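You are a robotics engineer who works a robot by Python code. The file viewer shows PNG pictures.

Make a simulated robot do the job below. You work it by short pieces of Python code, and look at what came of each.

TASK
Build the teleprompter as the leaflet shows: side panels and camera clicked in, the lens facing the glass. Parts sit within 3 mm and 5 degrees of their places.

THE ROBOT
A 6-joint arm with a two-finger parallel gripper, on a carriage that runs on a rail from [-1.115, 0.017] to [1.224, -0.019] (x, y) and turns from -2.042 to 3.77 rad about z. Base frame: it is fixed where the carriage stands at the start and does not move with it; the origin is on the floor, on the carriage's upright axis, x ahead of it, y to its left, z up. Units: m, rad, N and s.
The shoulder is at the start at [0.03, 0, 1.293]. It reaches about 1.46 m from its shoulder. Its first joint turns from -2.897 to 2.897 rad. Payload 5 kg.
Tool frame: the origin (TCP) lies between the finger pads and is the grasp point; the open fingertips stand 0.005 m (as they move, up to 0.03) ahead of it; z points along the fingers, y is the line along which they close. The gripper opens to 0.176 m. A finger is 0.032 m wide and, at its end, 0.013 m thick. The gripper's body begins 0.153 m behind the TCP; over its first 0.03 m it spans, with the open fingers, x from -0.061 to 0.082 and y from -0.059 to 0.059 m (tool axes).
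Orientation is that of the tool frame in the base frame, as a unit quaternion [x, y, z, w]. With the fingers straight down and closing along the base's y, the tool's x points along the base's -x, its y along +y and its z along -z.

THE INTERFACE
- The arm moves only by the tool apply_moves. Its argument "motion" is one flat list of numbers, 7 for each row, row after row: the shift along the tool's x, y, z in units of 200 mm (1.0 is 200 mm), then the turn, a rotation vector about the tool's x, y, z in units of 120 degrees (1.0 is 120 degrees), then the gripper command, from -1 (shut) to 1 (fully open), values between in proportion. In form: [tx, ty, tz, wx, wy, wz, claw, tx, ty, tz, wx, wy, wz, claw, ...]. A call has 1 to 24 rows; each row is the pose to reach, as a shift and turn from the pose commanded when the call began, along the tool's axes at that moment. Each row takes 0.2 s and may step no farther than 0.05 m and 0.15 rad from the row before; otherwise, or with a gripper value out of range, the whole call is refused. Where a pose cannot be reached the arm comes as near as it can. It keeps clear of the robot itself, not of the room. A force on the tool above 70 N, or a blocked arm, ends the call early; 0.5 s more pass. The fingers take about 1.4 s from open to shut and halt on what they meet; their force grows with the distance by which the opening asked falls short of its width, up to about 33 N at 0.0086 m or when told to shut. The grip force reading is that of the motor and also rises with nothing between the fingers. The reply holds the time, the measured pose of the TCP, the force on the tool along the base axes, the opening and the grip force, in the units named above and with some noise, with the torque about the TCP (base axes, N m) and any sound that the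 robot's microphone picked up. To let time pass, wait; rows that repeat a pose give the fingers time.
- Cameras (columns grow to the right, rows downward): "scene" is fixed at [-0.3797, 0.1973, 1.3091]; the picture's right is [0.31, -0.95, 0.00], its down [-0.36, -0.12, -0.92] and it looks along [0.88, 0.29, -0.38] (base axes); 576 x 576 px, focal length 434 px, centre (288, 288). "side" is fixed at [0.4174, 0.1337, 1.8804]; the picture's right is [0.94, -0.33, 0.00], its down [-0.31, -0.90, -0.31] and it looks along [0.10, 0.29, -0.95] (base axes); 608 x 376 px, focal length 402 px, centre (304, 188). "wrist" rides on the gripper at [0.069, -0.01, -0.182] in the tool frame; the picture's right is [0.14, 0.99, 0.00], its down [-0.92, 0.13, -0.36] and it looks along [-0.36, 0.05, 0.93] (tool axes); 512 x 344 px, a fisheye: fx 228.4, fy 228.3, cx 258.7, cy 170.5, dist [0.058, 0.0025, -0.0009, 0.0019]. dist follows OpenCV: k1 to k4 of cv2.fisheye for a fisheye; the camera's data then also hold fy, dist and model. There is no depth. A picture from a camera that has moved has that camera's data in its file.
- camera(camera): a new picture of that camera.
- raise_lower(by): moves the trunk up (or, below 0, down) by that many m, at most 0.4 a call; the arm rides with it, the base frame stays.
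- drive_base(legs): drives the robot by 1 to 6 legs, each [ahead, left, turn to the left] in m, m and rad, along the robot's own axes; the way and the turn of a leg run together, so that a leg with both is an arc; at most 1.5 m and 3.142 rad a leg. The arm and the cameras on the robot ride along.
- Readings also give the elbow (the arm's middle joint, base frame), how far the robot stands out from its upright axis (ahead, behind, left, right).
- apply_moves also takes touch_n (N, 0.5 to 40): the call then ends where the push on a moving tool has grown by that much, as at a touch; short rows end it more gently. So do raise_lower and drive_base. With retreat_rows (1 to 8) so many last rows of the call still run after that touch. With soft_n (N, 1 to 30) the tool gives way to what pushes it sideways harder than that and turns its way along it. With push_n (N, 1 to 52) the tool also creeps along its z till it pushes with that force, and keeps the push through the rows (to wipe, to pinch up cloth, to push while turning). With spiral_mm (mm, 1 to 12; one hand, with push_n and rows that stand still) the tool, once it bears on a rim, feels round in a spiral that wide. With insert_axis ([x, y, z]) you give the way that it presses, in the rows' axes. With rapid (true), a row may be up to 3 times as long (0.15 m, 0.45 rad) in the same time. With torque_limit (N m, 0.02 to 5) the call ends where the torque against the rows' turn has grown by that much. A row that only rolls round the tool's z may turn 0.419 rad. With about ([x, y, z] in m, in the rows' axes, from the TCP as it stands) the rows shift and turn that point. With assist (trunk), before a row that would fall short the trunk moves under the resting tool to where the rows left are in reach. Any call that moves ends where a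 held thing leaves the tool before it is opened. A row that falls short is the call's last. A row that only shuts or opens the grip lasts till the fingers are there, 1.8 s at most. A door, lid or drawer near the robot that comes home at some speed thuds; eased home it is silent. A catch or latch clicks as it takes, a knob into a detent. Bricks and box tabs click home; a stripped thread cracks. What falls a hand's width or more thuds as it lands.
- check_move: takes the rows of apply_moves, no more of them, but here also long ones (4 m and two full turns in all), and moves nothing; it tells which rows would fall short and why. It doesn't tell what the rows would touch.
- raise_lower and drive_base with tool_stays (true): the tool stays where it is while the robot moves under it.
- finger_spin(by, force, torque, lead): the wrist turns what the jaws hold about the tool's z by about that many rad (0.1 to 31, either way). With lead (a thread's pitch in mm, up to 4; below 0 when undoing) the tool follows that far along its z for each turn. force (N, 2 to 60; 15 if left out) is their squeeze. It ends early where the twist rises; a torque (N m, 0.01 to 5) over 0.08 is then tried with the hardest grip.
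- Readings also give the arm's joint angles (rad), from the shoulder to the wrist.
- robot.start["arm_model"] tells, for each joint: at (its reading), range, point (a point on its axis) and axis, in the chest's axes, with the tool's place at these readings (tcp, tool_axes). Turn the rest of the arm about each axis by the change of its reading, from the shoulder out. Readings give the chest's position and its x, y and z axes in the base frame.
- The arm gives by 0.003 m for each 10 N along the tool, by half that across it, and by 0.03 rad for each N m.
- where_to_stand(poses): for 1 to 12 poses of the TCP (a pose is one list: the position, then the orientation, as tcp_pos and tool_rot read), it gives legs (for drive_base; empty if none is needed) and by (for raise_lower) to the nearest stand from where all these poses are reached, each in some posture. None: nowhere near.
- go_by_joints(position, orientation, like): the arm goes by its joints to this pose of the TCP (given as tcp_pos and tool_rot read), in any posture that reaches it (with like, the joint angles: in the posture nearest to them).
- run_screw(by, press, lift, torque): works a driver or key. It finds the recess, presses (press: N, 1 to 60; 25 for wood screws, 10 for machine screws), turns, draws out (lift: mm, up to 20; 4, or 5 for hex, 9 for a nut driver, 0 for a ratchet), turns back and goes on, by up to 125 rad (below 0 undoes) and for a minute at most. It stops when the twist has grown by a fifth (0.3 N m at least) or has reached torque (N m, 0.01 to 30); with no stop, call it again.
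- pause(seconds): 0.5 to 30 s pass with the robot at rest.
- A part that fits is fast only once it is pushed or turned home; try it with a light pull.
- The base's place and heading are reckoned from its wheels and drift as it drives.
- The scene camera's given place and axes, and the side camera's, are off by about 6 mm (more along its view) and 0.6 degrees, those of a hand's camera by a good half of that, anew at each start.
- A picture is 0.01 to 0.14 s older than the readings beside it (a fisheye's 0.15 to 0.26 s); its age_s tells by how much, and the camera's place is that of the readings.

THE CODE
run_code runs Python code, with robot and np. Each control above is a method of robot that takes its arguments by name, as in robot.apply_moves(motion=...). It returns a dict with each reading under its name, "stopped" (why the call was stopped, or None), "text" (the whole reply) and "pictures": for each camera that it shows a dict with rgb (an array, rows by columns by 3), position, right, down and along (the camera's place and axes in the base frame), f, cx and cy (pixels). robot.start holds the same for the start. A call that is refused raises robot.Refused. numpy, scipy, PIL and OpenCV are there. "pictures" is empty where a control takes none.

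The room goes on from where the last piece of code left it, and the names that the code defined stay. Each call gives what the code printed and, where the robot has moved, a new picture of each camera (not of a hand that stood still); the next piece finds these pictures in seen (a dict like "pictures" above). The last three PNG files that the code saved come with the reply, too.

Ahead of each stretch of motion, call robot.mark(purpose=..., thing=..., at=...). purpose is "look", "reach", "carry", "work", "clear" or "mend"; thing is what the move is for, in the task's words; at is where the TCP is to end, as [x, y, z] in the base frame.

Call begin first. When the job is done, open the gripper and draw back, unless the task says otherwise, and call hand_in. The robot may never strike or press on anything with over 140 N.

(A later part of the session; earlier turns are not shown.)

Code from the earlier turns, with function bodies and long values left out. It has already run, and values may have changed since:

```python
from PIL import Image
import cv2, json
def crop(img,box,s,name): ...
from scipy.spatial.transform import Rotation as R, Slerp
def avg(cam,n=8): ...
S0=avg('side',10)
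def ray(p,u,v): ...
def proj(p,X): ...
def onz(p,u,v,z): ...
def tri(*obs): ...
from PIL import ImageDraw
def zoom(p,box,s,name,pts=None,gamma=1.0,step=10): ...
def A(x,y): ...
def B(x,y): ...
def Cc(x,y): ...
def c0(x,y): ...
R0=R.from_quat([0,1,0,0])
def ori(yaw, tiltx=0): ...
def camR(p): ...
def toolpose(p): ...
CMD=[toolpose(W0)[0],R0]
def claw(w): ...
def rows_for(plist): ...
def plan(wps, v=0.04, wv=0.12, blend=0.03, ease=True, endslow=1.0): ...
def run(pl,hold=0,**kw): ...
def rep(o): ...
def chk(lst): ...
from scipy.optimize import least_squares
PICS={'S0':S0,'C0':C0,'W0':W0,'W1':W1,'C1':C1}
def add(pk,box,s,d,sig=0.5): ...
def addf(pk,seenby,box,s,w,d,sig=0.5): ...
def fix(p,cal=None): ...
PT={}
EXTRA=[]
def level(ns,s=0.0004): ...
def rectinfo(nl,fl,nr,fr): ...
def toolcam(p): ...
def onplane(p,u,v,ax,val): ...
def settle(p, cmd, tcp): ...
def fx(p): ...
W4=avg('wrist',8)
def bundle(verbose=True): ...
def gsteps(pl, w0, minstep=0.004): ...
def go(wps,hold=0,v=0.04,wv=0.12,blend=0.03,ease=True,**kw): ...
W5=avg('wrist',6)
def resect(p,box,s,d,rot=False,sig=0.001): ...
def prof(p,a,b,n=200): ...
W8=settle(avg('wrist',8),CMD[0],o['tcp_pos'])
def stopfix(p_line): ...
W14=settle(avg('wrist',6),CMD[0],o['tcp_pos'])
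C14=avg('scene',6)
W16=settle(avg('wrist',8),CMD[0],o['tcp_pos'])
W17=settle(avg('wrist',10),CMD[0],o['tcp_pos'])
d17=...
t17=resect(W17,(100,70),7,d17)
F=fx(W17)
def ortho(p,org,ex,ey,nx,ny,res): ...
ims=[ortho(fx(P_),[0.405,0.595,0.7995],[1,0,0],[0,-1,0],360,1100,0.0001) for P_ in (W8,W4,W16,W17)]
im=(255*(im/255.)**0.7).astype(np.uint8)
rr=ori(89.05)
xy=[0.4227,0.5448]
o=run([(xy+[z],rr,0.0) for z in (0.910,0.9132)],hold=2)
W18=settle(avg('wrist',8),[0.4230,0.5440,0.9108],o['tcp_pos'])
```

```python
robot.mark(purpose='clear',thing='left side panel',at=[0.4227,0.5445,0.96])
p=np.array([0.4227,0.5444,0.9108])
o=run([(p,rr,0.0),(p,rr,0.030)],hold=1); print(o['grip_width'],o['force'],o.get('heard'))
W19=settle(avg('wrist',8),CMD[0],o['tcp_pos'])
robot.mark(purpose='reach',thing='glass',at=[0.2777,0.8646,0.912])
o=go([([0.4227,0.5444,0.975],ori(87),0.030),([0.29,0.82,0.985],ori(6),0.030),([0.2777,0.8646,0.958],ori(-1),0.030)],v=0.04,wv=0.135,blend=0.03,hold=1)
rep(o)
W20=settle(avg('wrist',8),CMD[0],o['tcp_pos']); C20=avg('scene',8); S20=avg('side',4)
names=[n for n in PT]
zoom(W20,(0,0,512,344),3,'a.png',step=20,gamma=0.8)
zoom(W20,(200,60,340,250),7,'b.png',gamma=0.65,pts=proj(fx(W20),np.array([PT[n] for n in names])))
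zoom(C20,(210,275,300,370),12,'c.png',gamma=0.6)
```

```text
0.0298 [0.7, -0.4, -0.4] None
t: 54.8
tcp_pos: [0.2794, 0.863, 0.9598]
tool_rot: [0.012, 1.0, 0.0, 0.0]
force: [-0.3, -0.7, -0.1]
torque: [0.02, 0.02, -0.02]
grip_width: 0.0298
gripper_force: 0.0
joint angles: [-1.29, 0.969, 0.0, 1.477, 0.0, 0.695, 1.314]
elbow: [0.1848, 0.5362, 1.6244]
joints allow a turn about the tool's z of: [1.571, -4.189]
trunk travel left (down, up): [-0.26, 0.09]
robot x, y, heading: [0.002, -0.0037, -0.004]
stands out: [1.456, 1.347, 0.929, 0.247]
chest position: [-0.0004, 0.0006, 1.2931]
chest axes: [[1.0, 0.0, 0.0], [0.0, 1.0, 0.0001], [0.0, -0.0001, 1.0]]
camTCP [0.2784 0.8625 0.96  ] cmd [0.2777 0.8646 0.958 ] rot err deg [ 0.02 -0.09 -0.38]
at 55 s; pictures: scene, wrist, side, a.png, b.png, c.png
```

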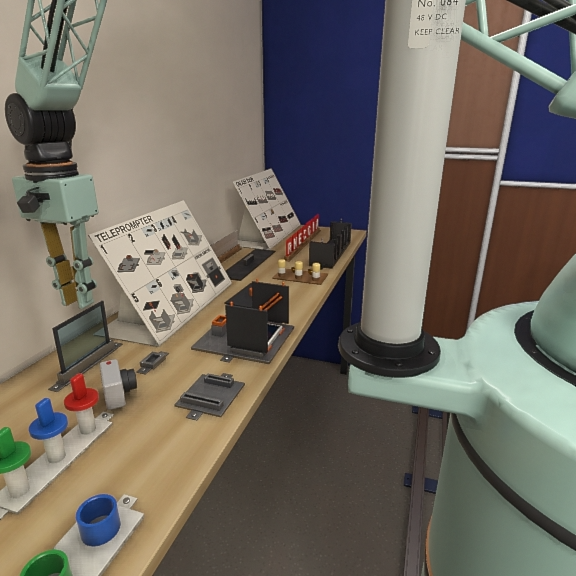

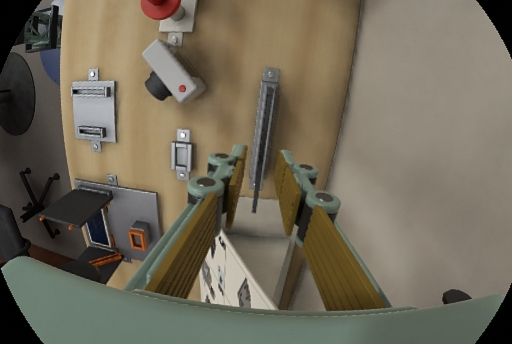

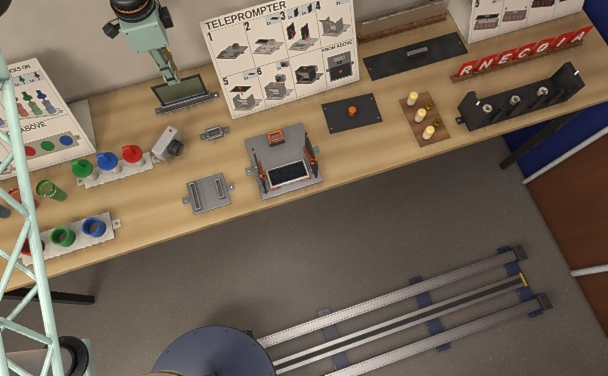

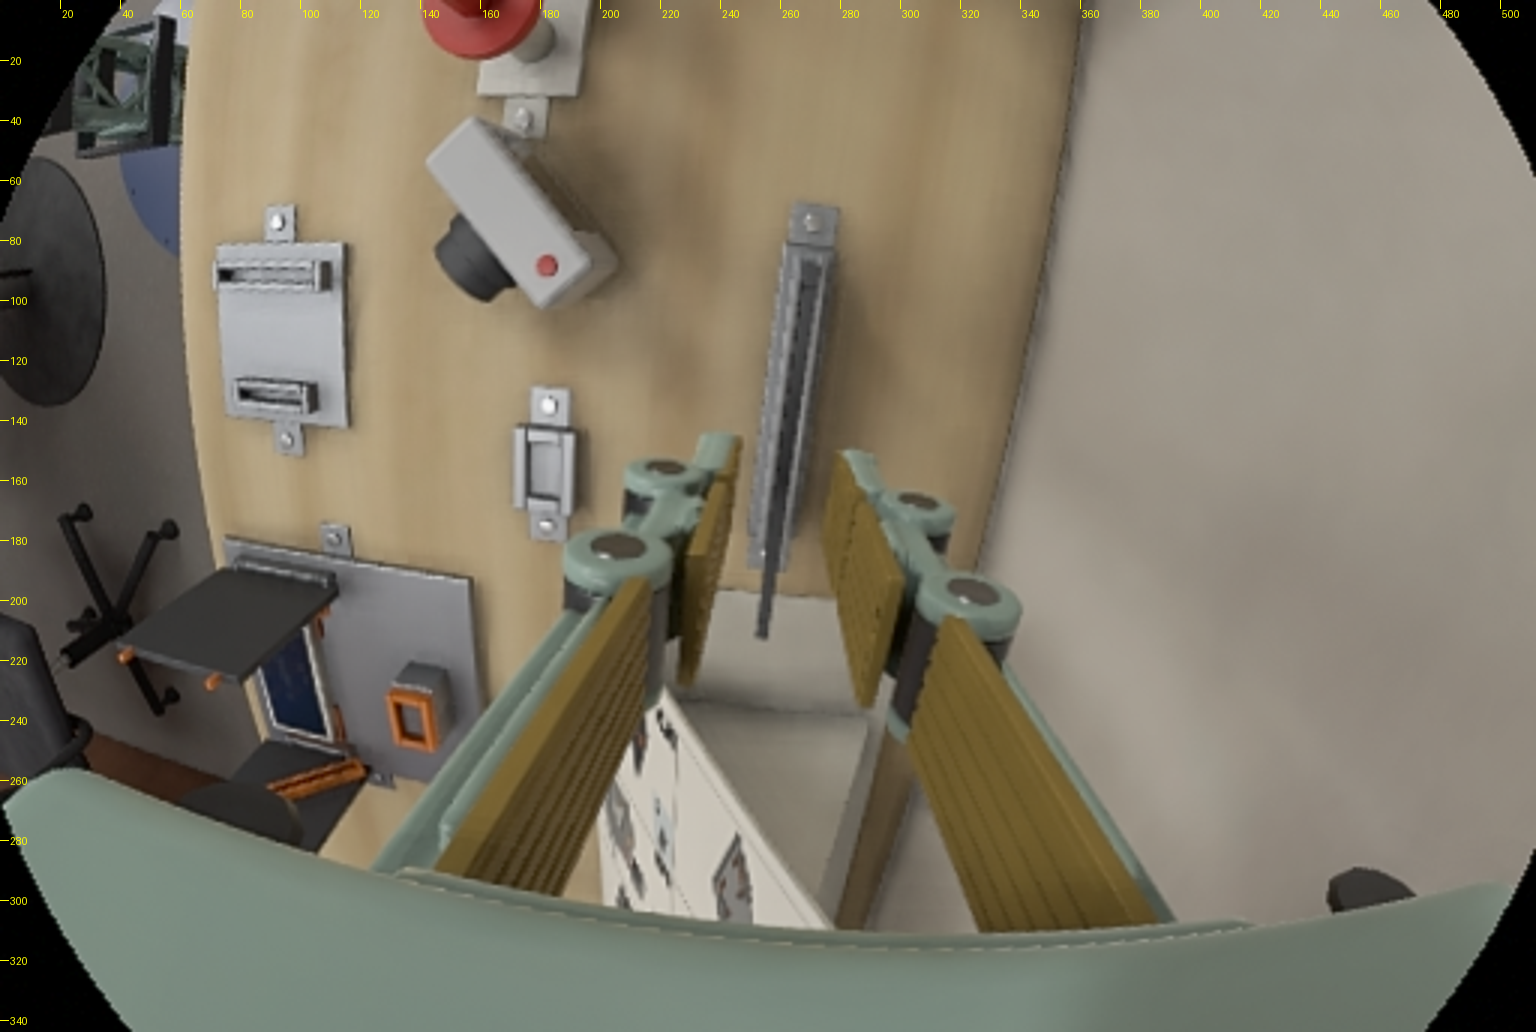

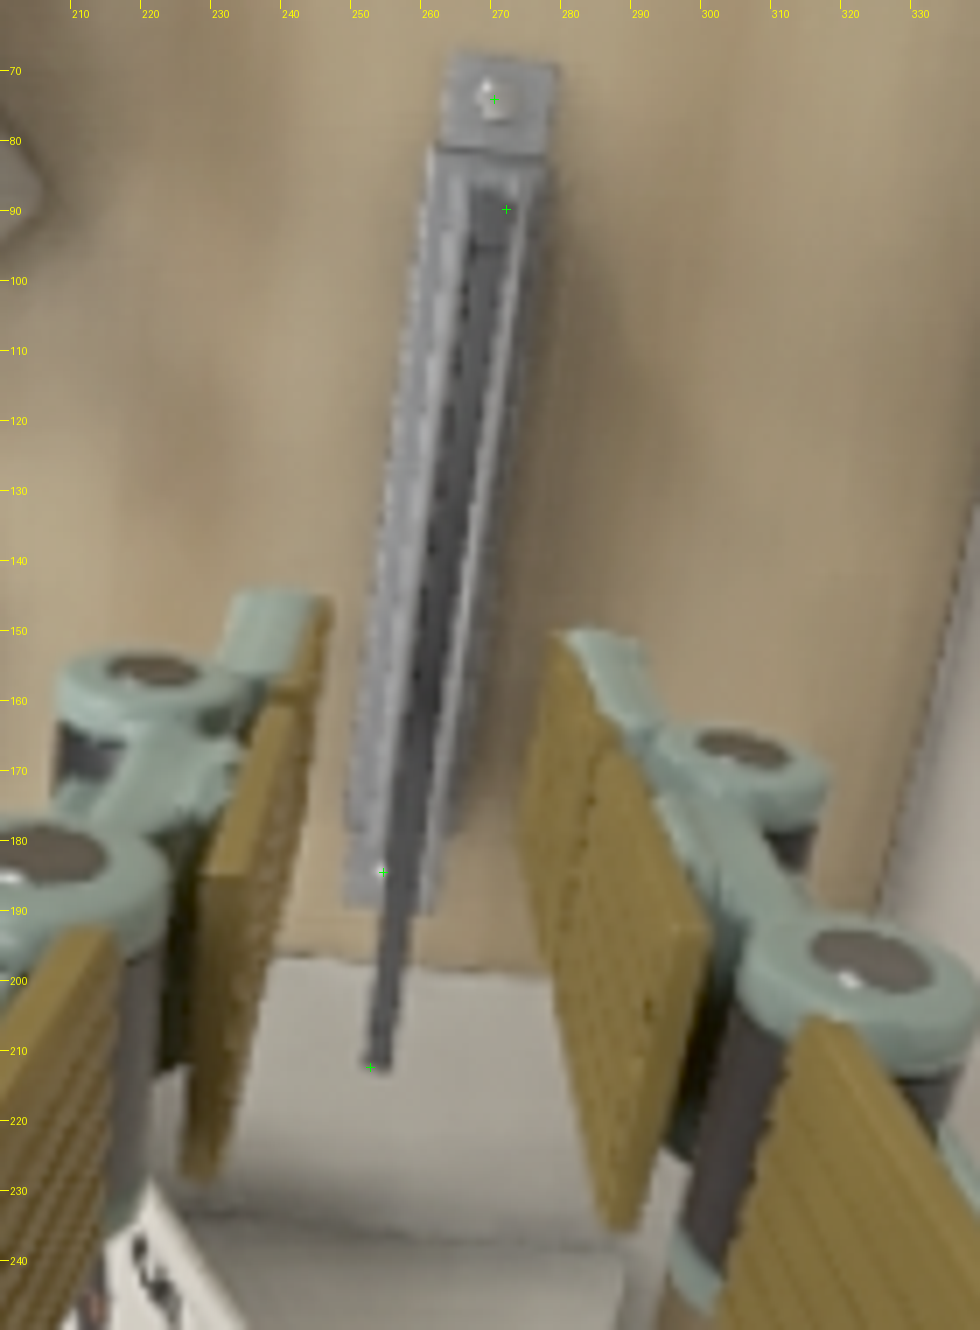

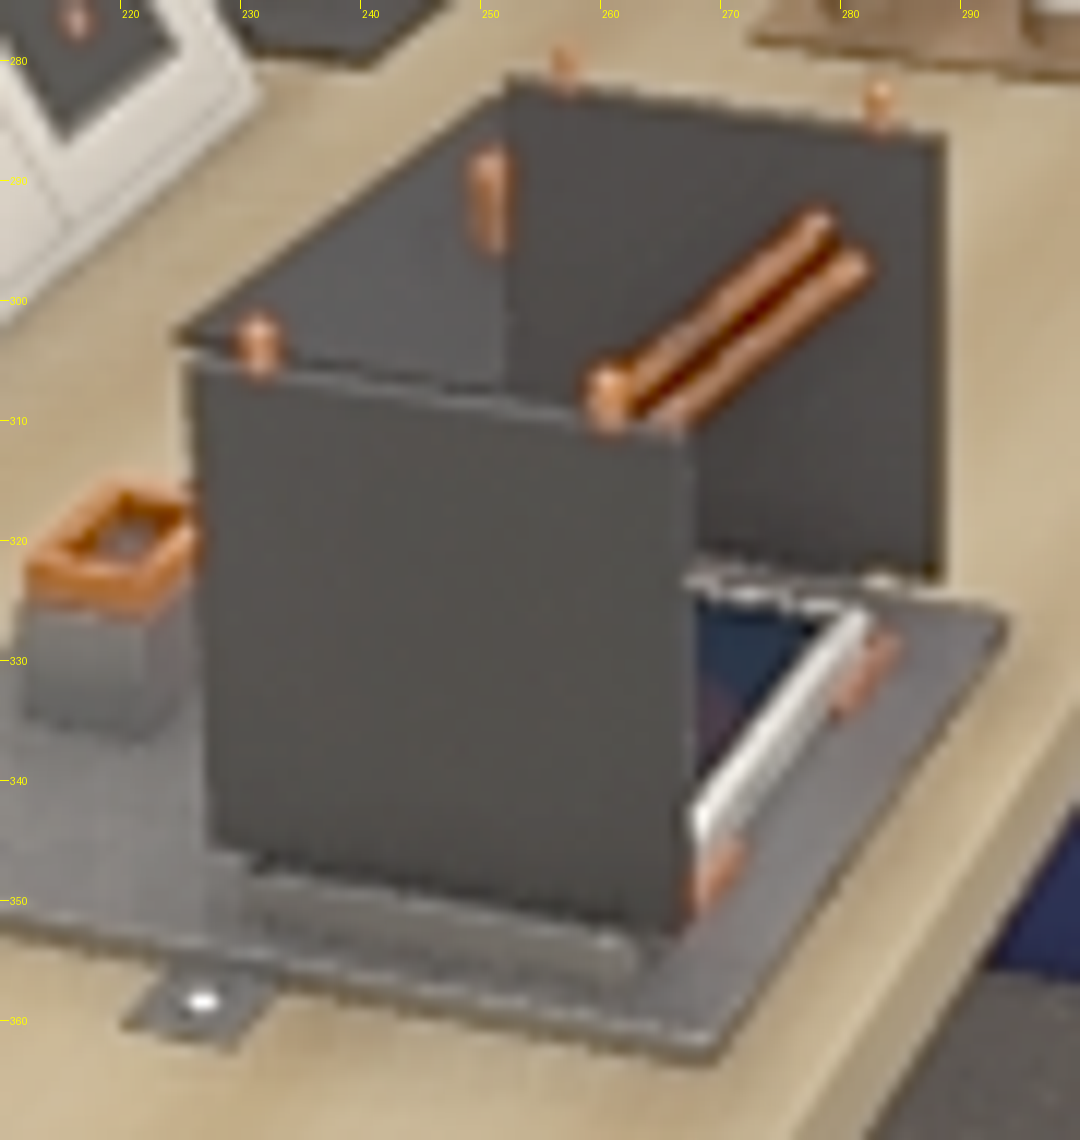

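```python
PICS['W20']=W20; W20['position']=W20['position']+np.array([0.0005,-0.0008,0.0008]); W20['sig']=0.0009; PICS['C20']=C20; PICS['W18']=W18; W18['sig']=0.0009
add('W20',(200,60),7,{'glass screwL':(494,100),'glass tl':(495,197),'glass tr':(376,1072)},0.45)
add('W20',(0,0),3,{'cam button':(547,266),'sock screwL':(549,405),'sock screwR':(546,525),'rack screwL':(278,222),'rack screwR':(287,440),'base screwL':(335,538),'base near-left':(225,537),'base far-left':(472,578),'PL pin near':(124,658),'PL pin far':(211,684)},0.6)
add('C20',(210,275),12,{'PL pin near':(607,377),'PL pin far':(259,324),'PL top near':(688,430),'PL top far':(186,360)},0.4)
add('W18',(90,70),7,{'base near-right':(397,112),'base near-left':(1320,203),'base far-right':(416,983),'trayL near tip':(983,256),'trayR near tip':(680,222),'trayR near':(522,214),'trayL near':(1146,275),'shoe nr':(654,922),'shoe fr':(655,1044),'hole nl':(113,759),'hole fl':(138,1002),'lid fl':(173,1057),'PR pin near':(82,336),'PR pin far':(123,824),'PR top near':(117,215),'PR top far':(170,888),'PL pin near':(1241,449),'PL top near':(1262,322)},0.4)
level(['PL pin near','PL pin far','PR pin near','PR pin far'],0.0005); level(['PL top near','PL top far','PR top near','PR top far'],0.0005); level(['glass tl','glass tr'],0.0004)
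bundle(['glass','PL','PR','cam','sock'])
tp,tr=toolpose(W20); tp=tp+W20['off']; print('tcp',tp.round(4))
for n in ('glass tl','glass tr'): print(n,tr.inv().apply(PT[n]-tp).round(4))
zoom(W20,(130,25,220,115),12,'a.png',gamma=0.8,pts=proj(fx(W20),np.array([PT[n] for n in PT if n.startswith('cam')])))
zoom(W19,(225,90,300,230),9,'b.png',gamma=0.6)
zoom(C20,(40,280,130,400),10,'c.png',gamma=0.7,pts=proj(fx(C20),np.array([PT[n] for n in ('glass tl','glass tr')])))
```

```text
Traceback (most recent call last):
  File "code19", line 36, in bundle
    s=least_squares(res,x0,loss='soft_l1',f_scale=1.5,x_scale=0.001,max_nfev=20); x=s.x
  File "code19", line 34, in res
    ex=[f(lambda n:X[idx[n]]) for f in EXTRA]
        ~^^^^^^^^^^^^^^^^^^^^
  File "code9", line 66, in <lambda>
    def level(ns,s=0.0004): EXTRA.append(lambda g:(np.array([g(n)[2] for n in ns])-np.mean([g(n)[2] for n in ns]))/s)
                                                             ~^^^
  File "code19", line 34, in <lambda>
    ex=[f(lambda n:X[idx[n]]) for f in EXTRA]
                     ~~~^^^
KeyError: 'PL top far'
at 55 s; pictures: none, as the robot has not moved
```

```python
EXTRA.pop(-2); level(['PL top near','PR top near','PR top far'],0.0005)
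bundle(['glass','PL','PR','cam','sock'])
tp,tr=toolpose(W20); tp=tp+W20['off']; print('tcp',tp.round(4))
for n in ('glass tl','glass tr'): print(n,tr.inv().apply(PT[n]-tp).round(4))
zoom(W20,(130,25,220,115),12,'a.png',gamma=0.8,pts=proj(fx(W20),np.array([PT[n] for n in PT if n.startswith('cam')])))
zoom(W19,(225,90,300,230),9,'b.png',gamma=0.6)
zoom(C20,(40,280,130,400),10,'c.png',gamma=0.7,pts=proj(fx(C20),np.array([PT[n] for n in ('glass tl','glass tr')])))
```

```text
S [-2.3  1.  -9. ] [ 0.37 -0.32  0.01]
C [ 5.5 -1.3  2.8] [-0.03  0.41  0.13]
W [-1.3 -4.3 -1.5] [ 0.11 -0.14 -0.2 ]
W sd [0.2 0.6 1.5] [0.06 0.04 0.04] off {'W0': [-0.2, -0.1, -0.1], 'W1': [0.0, -0.4, 0.1], 'W2': [-0.2, 0.0, -0.1], 'W3': [0.1, 0.4, -0.3], 'W4': [1.2, 1.7, -0.4], 'W8': [0.5, 0.1, -0.2], 'W5': [-0.1, 0.2, -0.3], 'W10': [0.3, -0.1, 0.1], 'W12': [-0.1, 0.2, 0.4], 'W11': [0.1, 0.0, 0.7], 'W14': [-0.1, 0.5, -0.4], 'W16': [-0.4, -0.5, 0.4], 'W20': [-0.7, -0.5, 1.0], 'W18': [0.1, 0.1, -0.6]}
hw 0.0158 zt {0.085: 0.0278, 0.176: 0.0051, 0.074: 0.0286, 0.044: 0.0292, 0.04: 0.0303} dy {0.085: 0.0032, 0.176: 0.0013, 0.074: 0.0009, 0.044: 0.0006, 0.04: 0.0009} rms {'S0': 0.34, 'C0': 0.38, 'W0': 0.3, 'W1': 0.25, 'W2': 0.16, 'W3': 0.15, 'W4': 0.4, 'W8': 0.32, 'W5': 0.17, 'W10': 0.24, 'W12': 0.45, 'W11': 0.17, 'W14': 0.31, 'C14': 0.21, 'W16': 0.21, 'W20': 0.32, 'C20': 0.3, 'W18': 0.25}
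finger rms 0.35
bad [('lid fl', 'W4', [1.0, 0.2]), ('hole fl', 'W4', [0.9, -0.3]), ('lid nr', 'W4', [0.7, 0.6]), ('sock screwR', 'W12', [2.0, 0.1]), ('sock screwL', 'W12', [-0.2, 1.5]), ('trayR near tip', 'W18', [-0.9, 0.1])]
cam button [0.2171 0.7531 0.8459] [0.6 0.7 1.8]
cam top bl [0.1512 0.7114 0.8434] [1.  1.7 2.4]
cam top fl [0.1716 0.6899 0.8427] [1.  1.7 2.6]
cam top br [0.2141 0.7718 0.8442] [0.8 1.8 2.4]
cam top fr [0.2363 0.7494 0.8438] [1.  2.2 2.7]
glass tl [0.206  0.8637 0.9098] [0.7 0.8 1.9]
glass tr [0.3488 0.8622 0.9098] [0.9 0.8 1.9]
glass screwL [0.1858 0.8672 0.7838] [0.7 0.9 1.8]
glass screwR [0.3693 0.8645 0.7835] [0.8 1.3 1.8]
sock screwL [0.2949 0.7359 0.7838] [0.6 0.7 1.8]
sock screwR [0.3669 0.735  0.7839] [0.7 0.9 2. ]
PR pin near [0.5715 0.5071 0.9118] [0.8 0.4 1.8]
PR pin far [0.5733 0.5771 0.9116] [0.8 0.6 1.8]
PR top near [0.5711 0.4926 0.9034] [0.8 0.4 1.9]
PR top far [0.5729 0.5915 0.9035] [0.9 0.7 1.9]
PL pin near [0.4227 0.5086 0.9117] [0.5 0.5 1.7]
PL pin far [0.4241 0.5797 0.9118] [1.1 0.9 1.8]
PL top near [0.4217 0.4945 0.9035] [0.5 0.4 1.8]
tcp [0.2781 0.8624 0.9607]
glass tl [ 0.0721 -0.0004  0.0508]
glass tr [-0.0706  0.0015  0.0511]
at 55 s; pictures: a.png, b.png, c.png
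```

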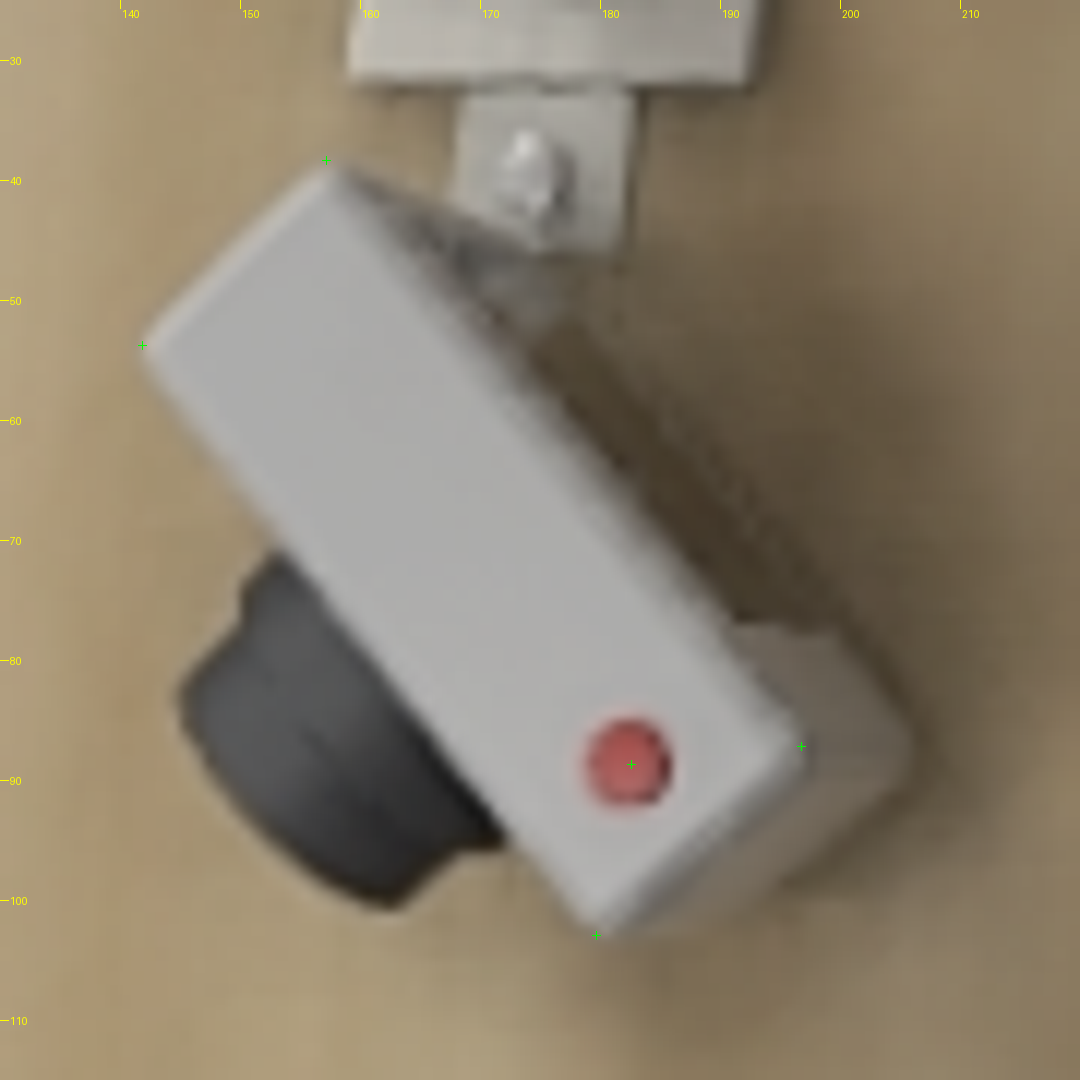

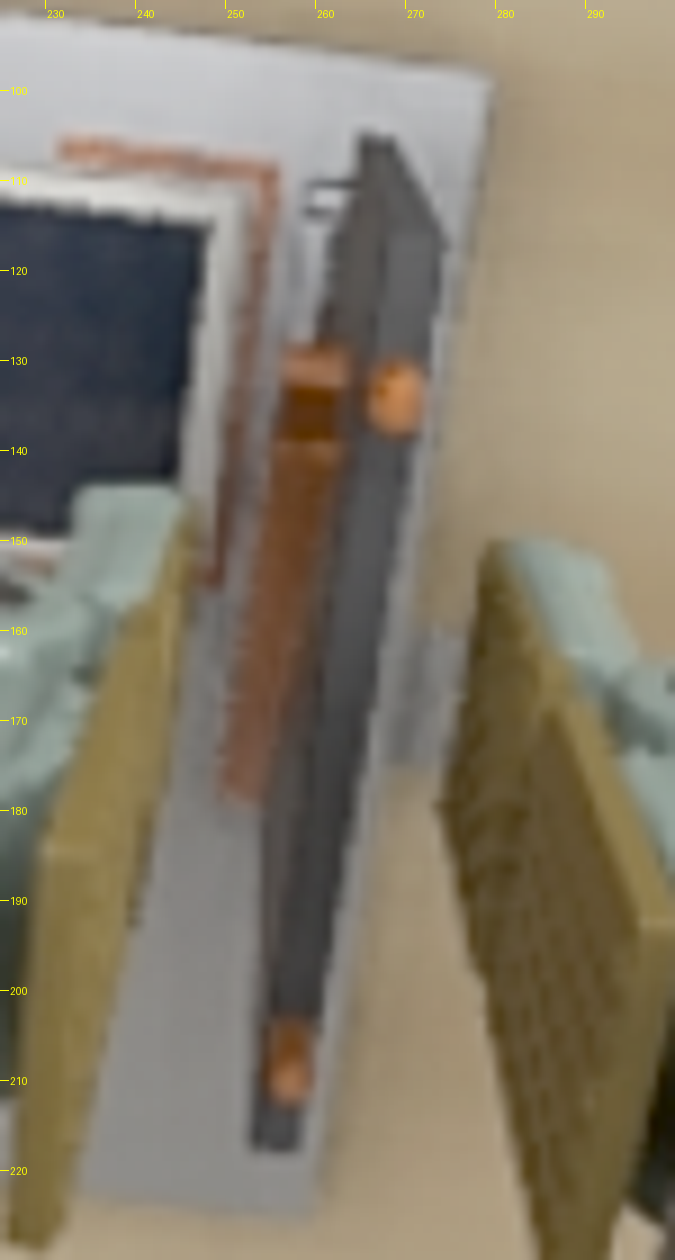

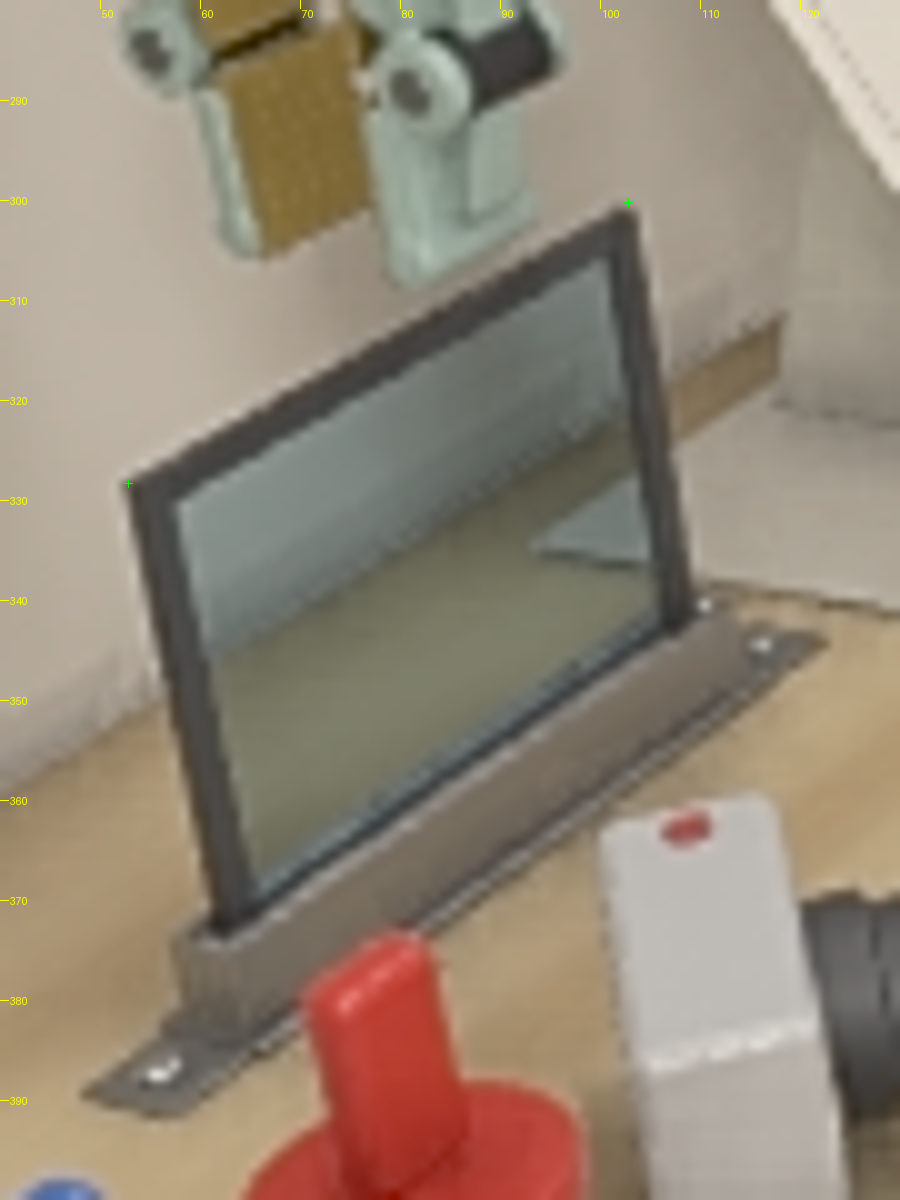

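```python
BY=-0.85; RB=R.from_euler('z',BY,degrees=True); BC=np.array([0.4978,0.5432,0.0])   # frame between the panels
print('pins in frame',{n:RB.inv().apply(PT[n]-BC).round(4).tolist() for n in PT if n.startswith(('PL','PR'))})
def railview(P_,side,res=0.0002):
    org=BC+RB.apply([side*0.0665,-0.06,0.915])
    im=ortho(fx(P_),org,RB.apply([0,1,0]),[0,0,-1],600,620,res)
    return (255*(im/255.)**0.7).astype(np.uint8)
ims=[railview(P_,1) for P_ in (W18,W16,W14,C14)]
im=Image.fromarray(np.vstack([np.hstack(ims[:2]),np.hstack(ims[2:])])); d=ImageDraw.Draw(im)
for ox in (0,600):
    for oy in (0,620):
        for t in np.arange(-0.05,0.05,0.004):
            x=ox+(0.06+t)/0.0002; y=oy+(0.915-(0.851-t))/0.0002; d.ellipse([x-1,y-1,x+1,y+1],fill=(0,255,0))
im.save('a.png')
```

```text
pins in frame {'PR pin near': [0.0743, -0.035, 0.9118], 'PR pin far': [0.075, 0.035, 0.9116], 'PR top near': [0.0741, -0.0495, 0.9034], 'PR top far': [0.0743, 0.0494, 0.9035], 'PL pin near': [-0.0746, -0.0357, 0.9117], 'PL pin far': [-0.0742, 0.0354, 0.9118], 'PL top near': [-0.0753, -0.0498, 0.9035]}
at 55 s; pictures: a.png
```

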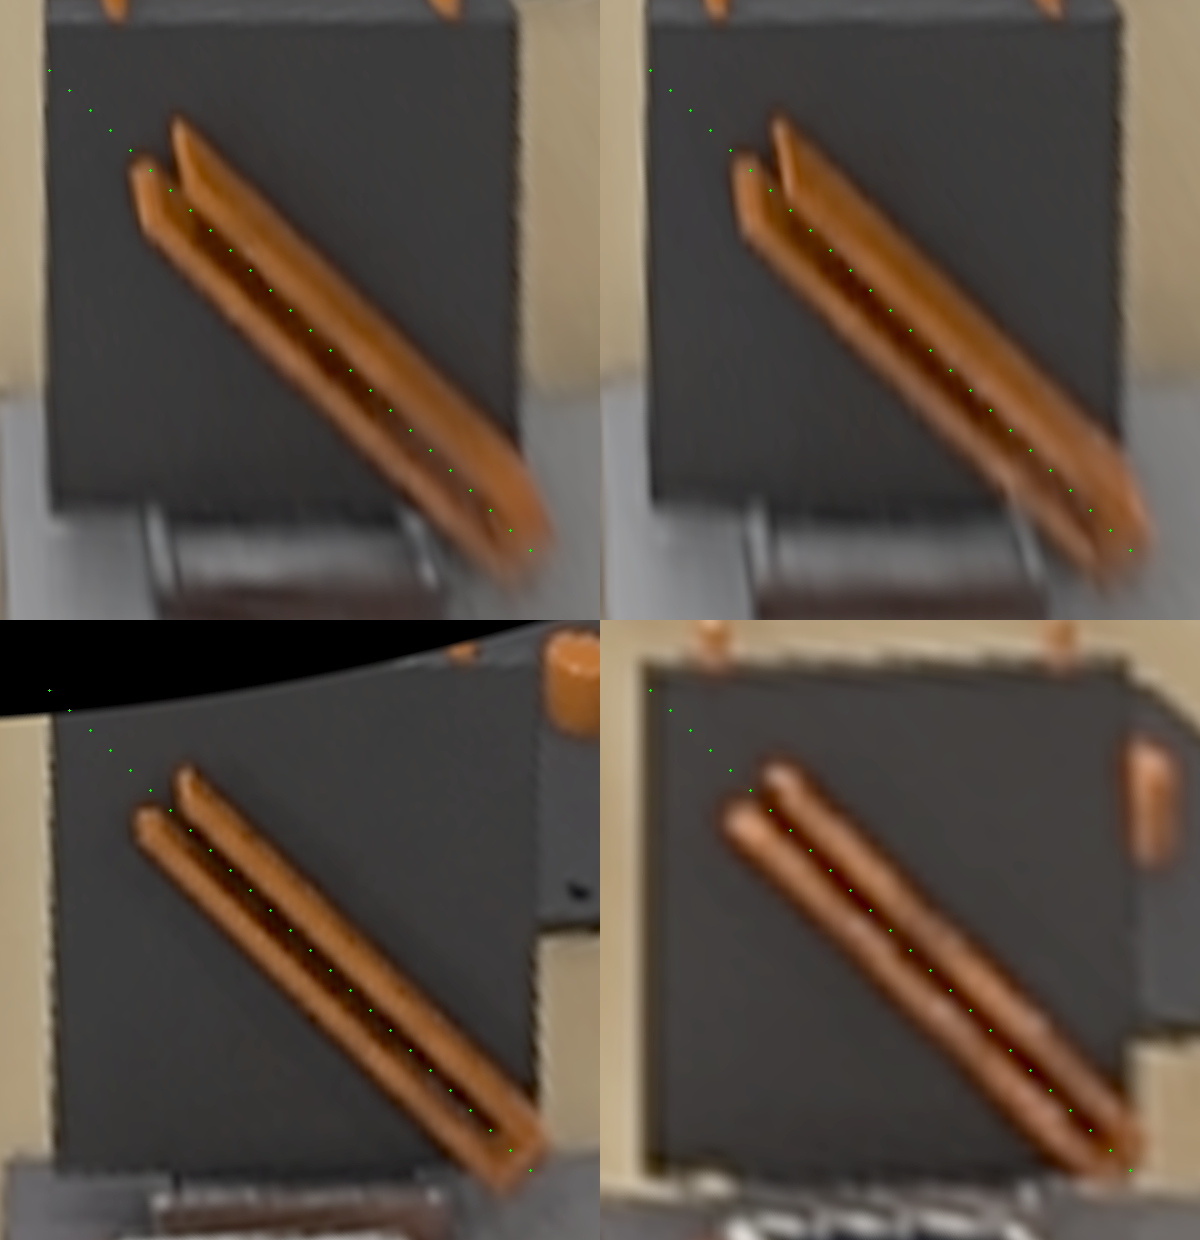

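```python
CMD[0]=np.array([0.2785,0.8626,0.9602]); CMD[1]=R.from_rotvec(np.radians([0.08,-0.03,-0.3]))*CMD[1]
rr=ori(-0.75); p=np.array([0.2775,0.8648,0.9135])
o=go([(p,rr,0.018)],v=0.02); print(o['tcp_pos'],o['force'])
o=run([(p,rr,0.0)],hold=2); rep(o)
W21=settle(avg('wrist',8),CMD[0],o['tcp_pos']); C21=avg('scene',6)
zoom(W21,(200,60,340,250),7,'b.png',gamma=0.65)
zoom(C21,(40,280,130,400),10,'c.png',gamma=0.7)
```

```text
[0.2784, 0.8681, 0.9138] [-0.2, 0.3, 0.0]
t: 57.3
tcp_pos: [0.2784, 0.868, 0.9139]
tool_rot: [0.007, 1.0, 0.001, 0.0]
force: [-0.1, -0.3, -0.8]
mean force: [-0.21, -0.04, 0.06]
torque: [-0.01, 0.0, 0.02]
grip_width: 0.0048
gripper_force: 30.1
joint angles: [-1.292, 1.025, 0.0, 1.461, 0.002, 0.653, 1.306]
elbow: [0.19, 0.5569, 1.5904]
joints allow a turn about the tool's z of: [1.571, -4.189]
trunk travel left (down, up): [-0.26, 0.09]
robot x, y, heading: [0.002, -0.0037, -0.004]
stands out: [1.456, 1.347, 0.934, 0.247]
chest position: [-0.0004, 0.0007, 1.2931]
chest axes: [[1.0, 0.0, 0.0], [0.0, 1.0, 0.0], [0.0, 0.0, 1.0]]
camTCP [0.2782 0.8684 0.913 ] cmd [0.2775 0.8648 0.9135] rot err deg [ 0.12 -0.02 -0.09]
at 57 s; pictures: scene, wrist, side, b.png, c.png
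```

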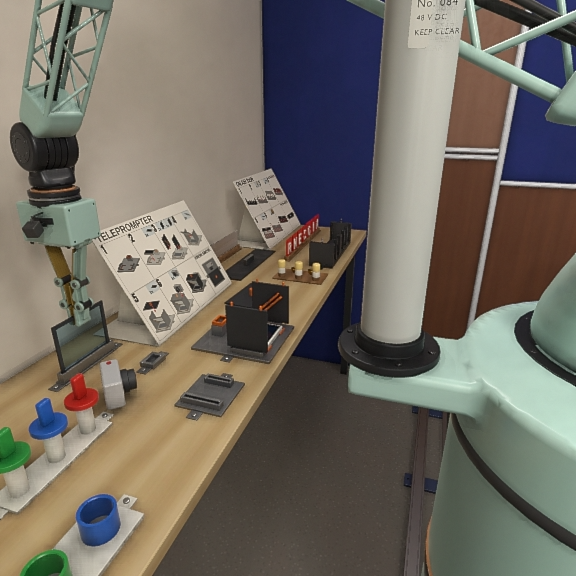

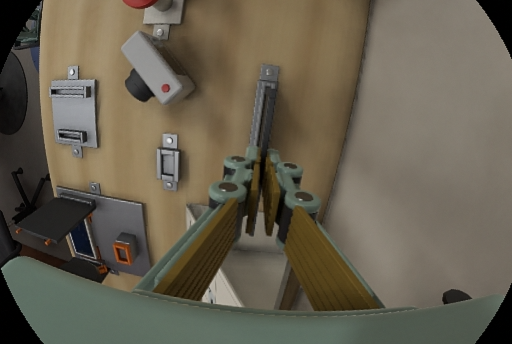

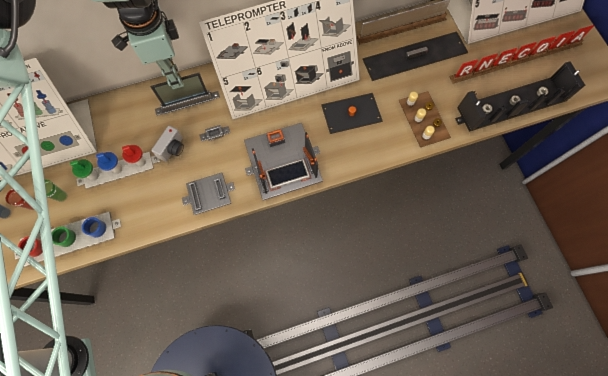

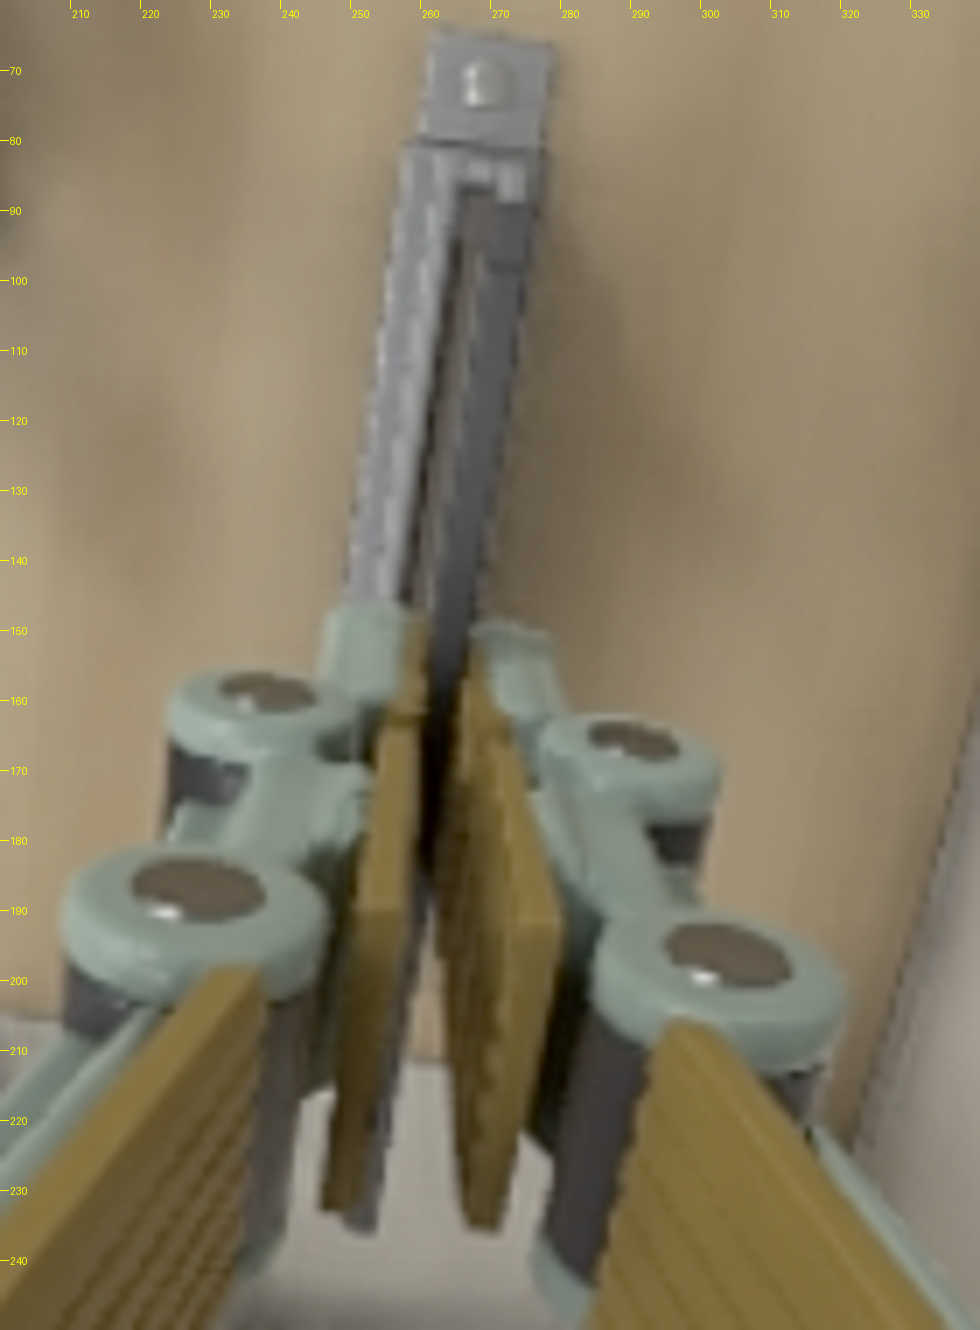

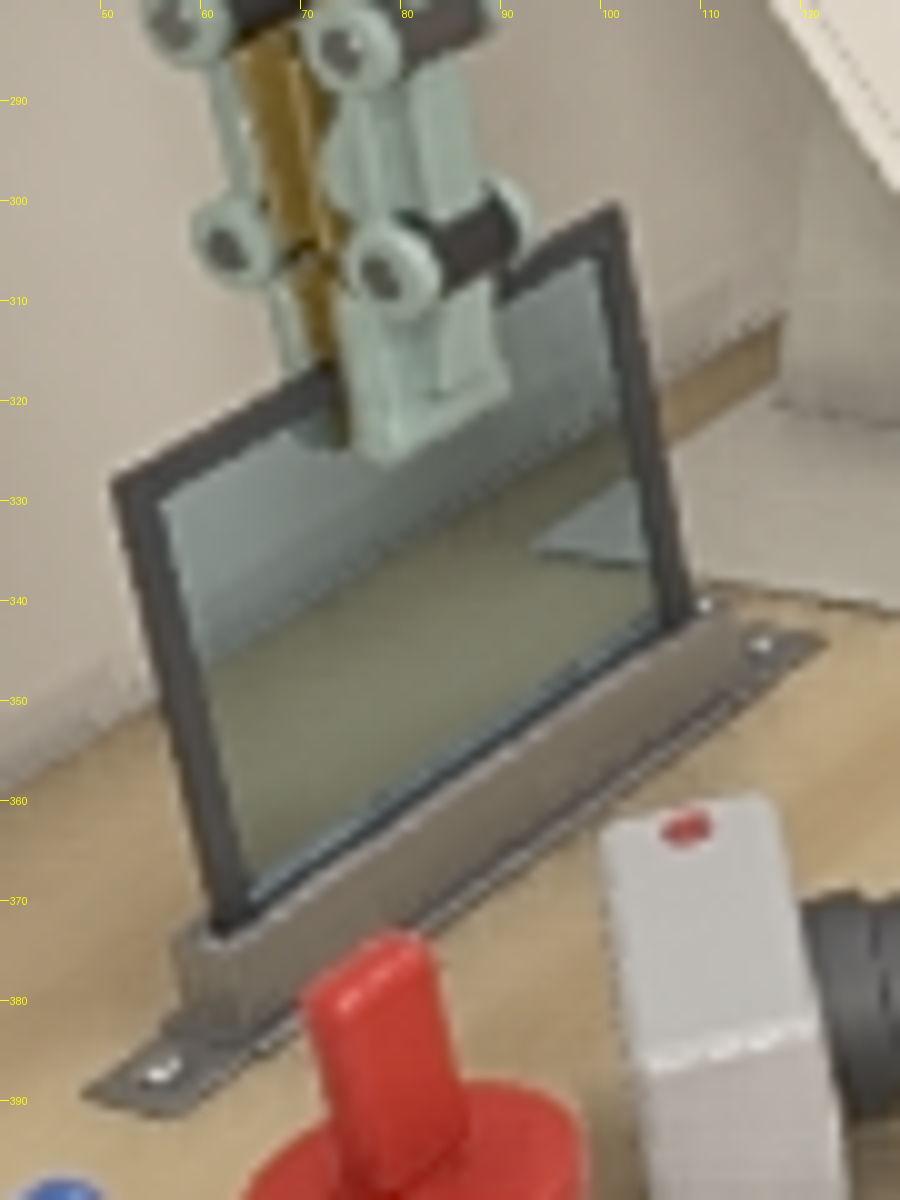

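```python
CMD[0]=np.array([0.2779,0.8665,0.9135])
RG=RB*ori(0,45); DG=RG.apply([0,0,1]); NG=RG.apply([0,1,0]); XG=RB.apply([1,0,0])
MOUTH=BC+RB.apply([0,-0.0265,0.8773]); LB=0.130
pre=MOUTH-(LB+0.045)*DG+0.0008*XG; print(pre)
wps=[([0.2779,0.8665,0.985],CMD[1],0.0),([0.325,0.68,1.085],RB*ori(0,15),0.0),(pre+[-0.004,-0.014,0.028],RG,0.0),(pre,RG,0.0)]
pl=plan(wps,v=0.032,wv=0.08,blend=0.03); print(len(pl))
boxes={'cam':([0.15,0.688,0.78],[0.24,0.775,0.847]),'PL':([0.419,0.494,0.78],[0.433,0.595,0.912]),'PR':([0.563,0.492,0.78],[0.576,0.593,0.912]),'stick':([0.05,0.68,0.78],[0.13,0.76,0.92])}
gx,gz=np.meshgrid(np.linspace(-0.071,0.071,30),np.linspace(0.004,0.130,20)); G=np.stack([gx.ravel(),0*gx.ravel(),gz.ravel()],1)
for k,(lo,hi) in boxes.items():
    ds=[np.linalg.norm(np.maximum(0,np.maximum(lo-(p+r.apply(G)),(p+r.apply(G))-hi)),axis=1).min() for p,r,w in pl]; print(k,np.round(min(ds),4),np.round(ds[-10:],3))
print([np.round(p,3).tolist() for p,r,w in pl[:5]], max((p+r.apply(G))[:,0].max() for p,r,w in pl if p[1]>0.72))
print(robot.check_move(motion=rows_for(pl[::2]+[(MOUTH-(LB-0.1)*DG,RG,0.0)]))['text'])
```

```text
[0.49637108 0.39296098 1.00104369]
23
cam 0.0582 [0.141 0.159 0.179 0.201 0.224 0.249 0.274 0.287 0.286 0.282]
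PL 0.0081 [0.046 0.034 0.031 0.03  0.028 0.027 0.026 0.021 0.013 0.008]
PR 0.0081 [0.114 0.095 0.08  0.065 0.051 0.038 0.028 0.021 0.013 0.008]
stick 0.105 [0.196 0.217 0.24  0.263 0.287 0.311 0.336 0.353 0.356 0.355]
[[0.278, 0.866, 0.925], [0.278, 0.866, 0.949], [0.279, 0.861, 0.978], [0.284, 0.842, 0.998], [0.291, 0.815, 1.013]] 0.3830038157856672
would fall short: row 6, 7, 8, 9, 10 (row 6: the arm would meet the robot's body; short by 0.014 m and 0.017 rad; another posture of the arm reaches the last pose; with assist the robot looks for a place from which the rows are in reach)
at 57 s; pictures: scene, wrist, side
```

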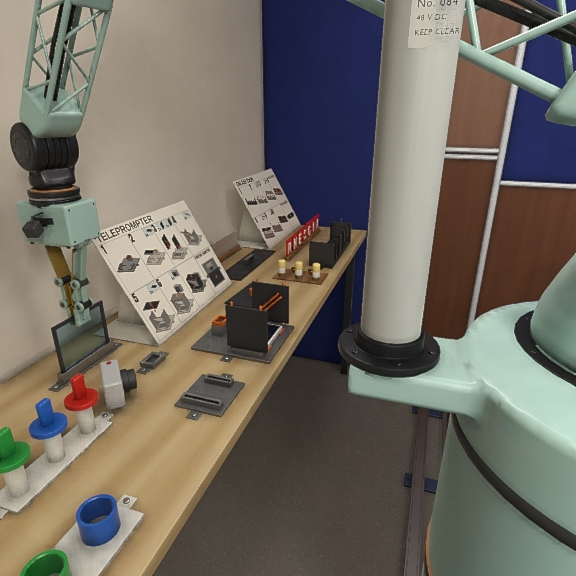

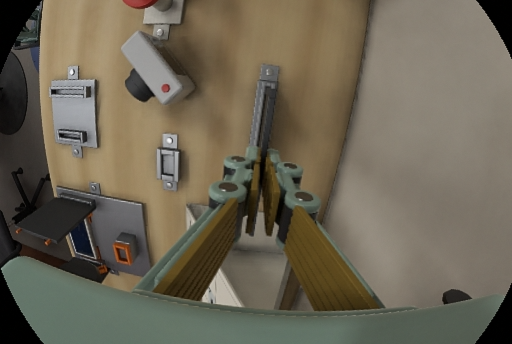

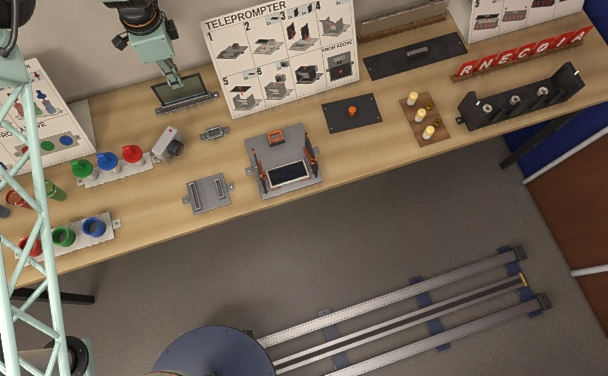

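```python
AM=robot.start['arm_model']; JI=[0,1,3,4,5,6]
def fk(q):
    Rr=R.identity(); t=np.zeros(3); pts=[]
    for i in JI:
        ax=np.array(AM['axis'][i]); pt=np.array(AM['point'][i]); pts.append(Rr.apply(pt)+t)
        r=R.from_rotvec(ax*(q[i]-AM['at'][i])); t=Rr.apply(pt-r.apply(pt))+t; Rr=Rr*r
    ch=np.array([0,0,1.293])
    return Rr.apply(AM['tcp'])+t+ch, Rr*R0, np.array(pts)+ch
def ik(p,r,q0):
    def f(x):
        q=np.zeros(7); q[JI]=x; a,b,_=fk(q); return np.r_[a-p,0.3*(b*r.inv()).as_rotvec(),1e-3*(x-np.array(q0)[JI])]
    q=np.zeros(7); q[JI]=least_squares(f,np.array(q0)[JI]).x; return q
def jpath(pl,q):
    for p,r,w in pl:
        q=ik(p,r,q); pts=fk(q)[2]; print(np.round(p,3),q[JI].round(2),'elbow',pts[2].round(2),'wrist',pts[4].round(2))
jpath(pl[::2],o['joint angles'])
for name,mid in {'A':[([0.33,0.72,1.07],RB*ori(0,5)),([0.49,0.60,1.075],RB*ori(0,18))],'B':[([0.32,0.72,1.06],RB*ori(0,10)),([0.46,0.58,1.06],RB*ori(0,25))]}.items():
    w_=[wps[0]]+[(a,b,0.0) for a,b in mid]+wps[2:]; pl2=plan(w_,v=0.034,wv=0.08,blend=0.03)
    print(name,len(pl2),robot.check_move(motion=rows_for(pl2[:24]))['text'])
```

```text
[0.278 0.866 0.925] [-1.29  1.01  1.46 -0.    0.67  1.31] elbow [0.19 0.55 1.6 ] wrist [0.28 0.87 1.26]
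[0.279 0.861 0.978] [-1.29  0.94  1.49  0.    0.7   1.3 ] elbow [0.18 0.53 1.64] wrist [0.28 0.86 1.31]
[0.291 0.815 1.013] [-1.25  0.84  1.66  0.04  0.58  1.23] elbow [0.19 0.49 1.69] wrist [0.29 0.79 1.34]
[0.305 0.76  1.042] [-1.2   0.74  1.83  0.12  0.43  1.11] elbow [0.2  0.44 1.74] wrist [0.3  0.71 1.37]
[0.319 0.705 1.071] [-1.14  0.64  1.99  0.3   0.31  0.88] elbow [0.21 0.39 1.79] wrist [0.32 0.63 1.4 ]
[0.341 0.651 1.08 ] [-1.06  0.59  2.14  0.82  0.2   0.28] elbow [0.23 0.35 1.81] wrist [0.34 0.55 1.4 ]
[0.372 0.596 1.069] [-0.94  0.58  2.26  1.74  0.24 -0.76] elbow [0.26 0.32 1.81] wrist [0.37 0.46 1.37]
[0.402 0.541 1.059] [-0.8   0.6   2.37  2.09  0.39 -1.24] elbow [0.31 0.29 1.81] wrist [0.4  0.38 1.35]
[0.433 0.486 1.049] [-0.64  0.63  2.44  2.14  0.56 -1.47] elbow [0.37 0.25 1.79] wrist [0.43 0.3  1.32]
[0.463 0.431 1.039] [-0.47  0.69  2.48  2.08  0.71 -1.6 ] elbow [0.43 0.2  1.77] wrist [0.46 0.22 1.29]
[0.491 0.389 1.021] [-0.33  0.76  2.47  2.    0.81 -1.69] elbow [0.49 0.16 1.73] wrist [0.49 0.16 1.26]
[0.496 0.393 1.001] [-0.33  0.81  2.45  2.02  0.83 -1.73] elbow [0.5  0.16 1.71] wrist [0.49 0.16 1.24]
A 23 every row is in reach
B 22 every row is in reach
at 57 s; pictures: scene, wrist, side
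```

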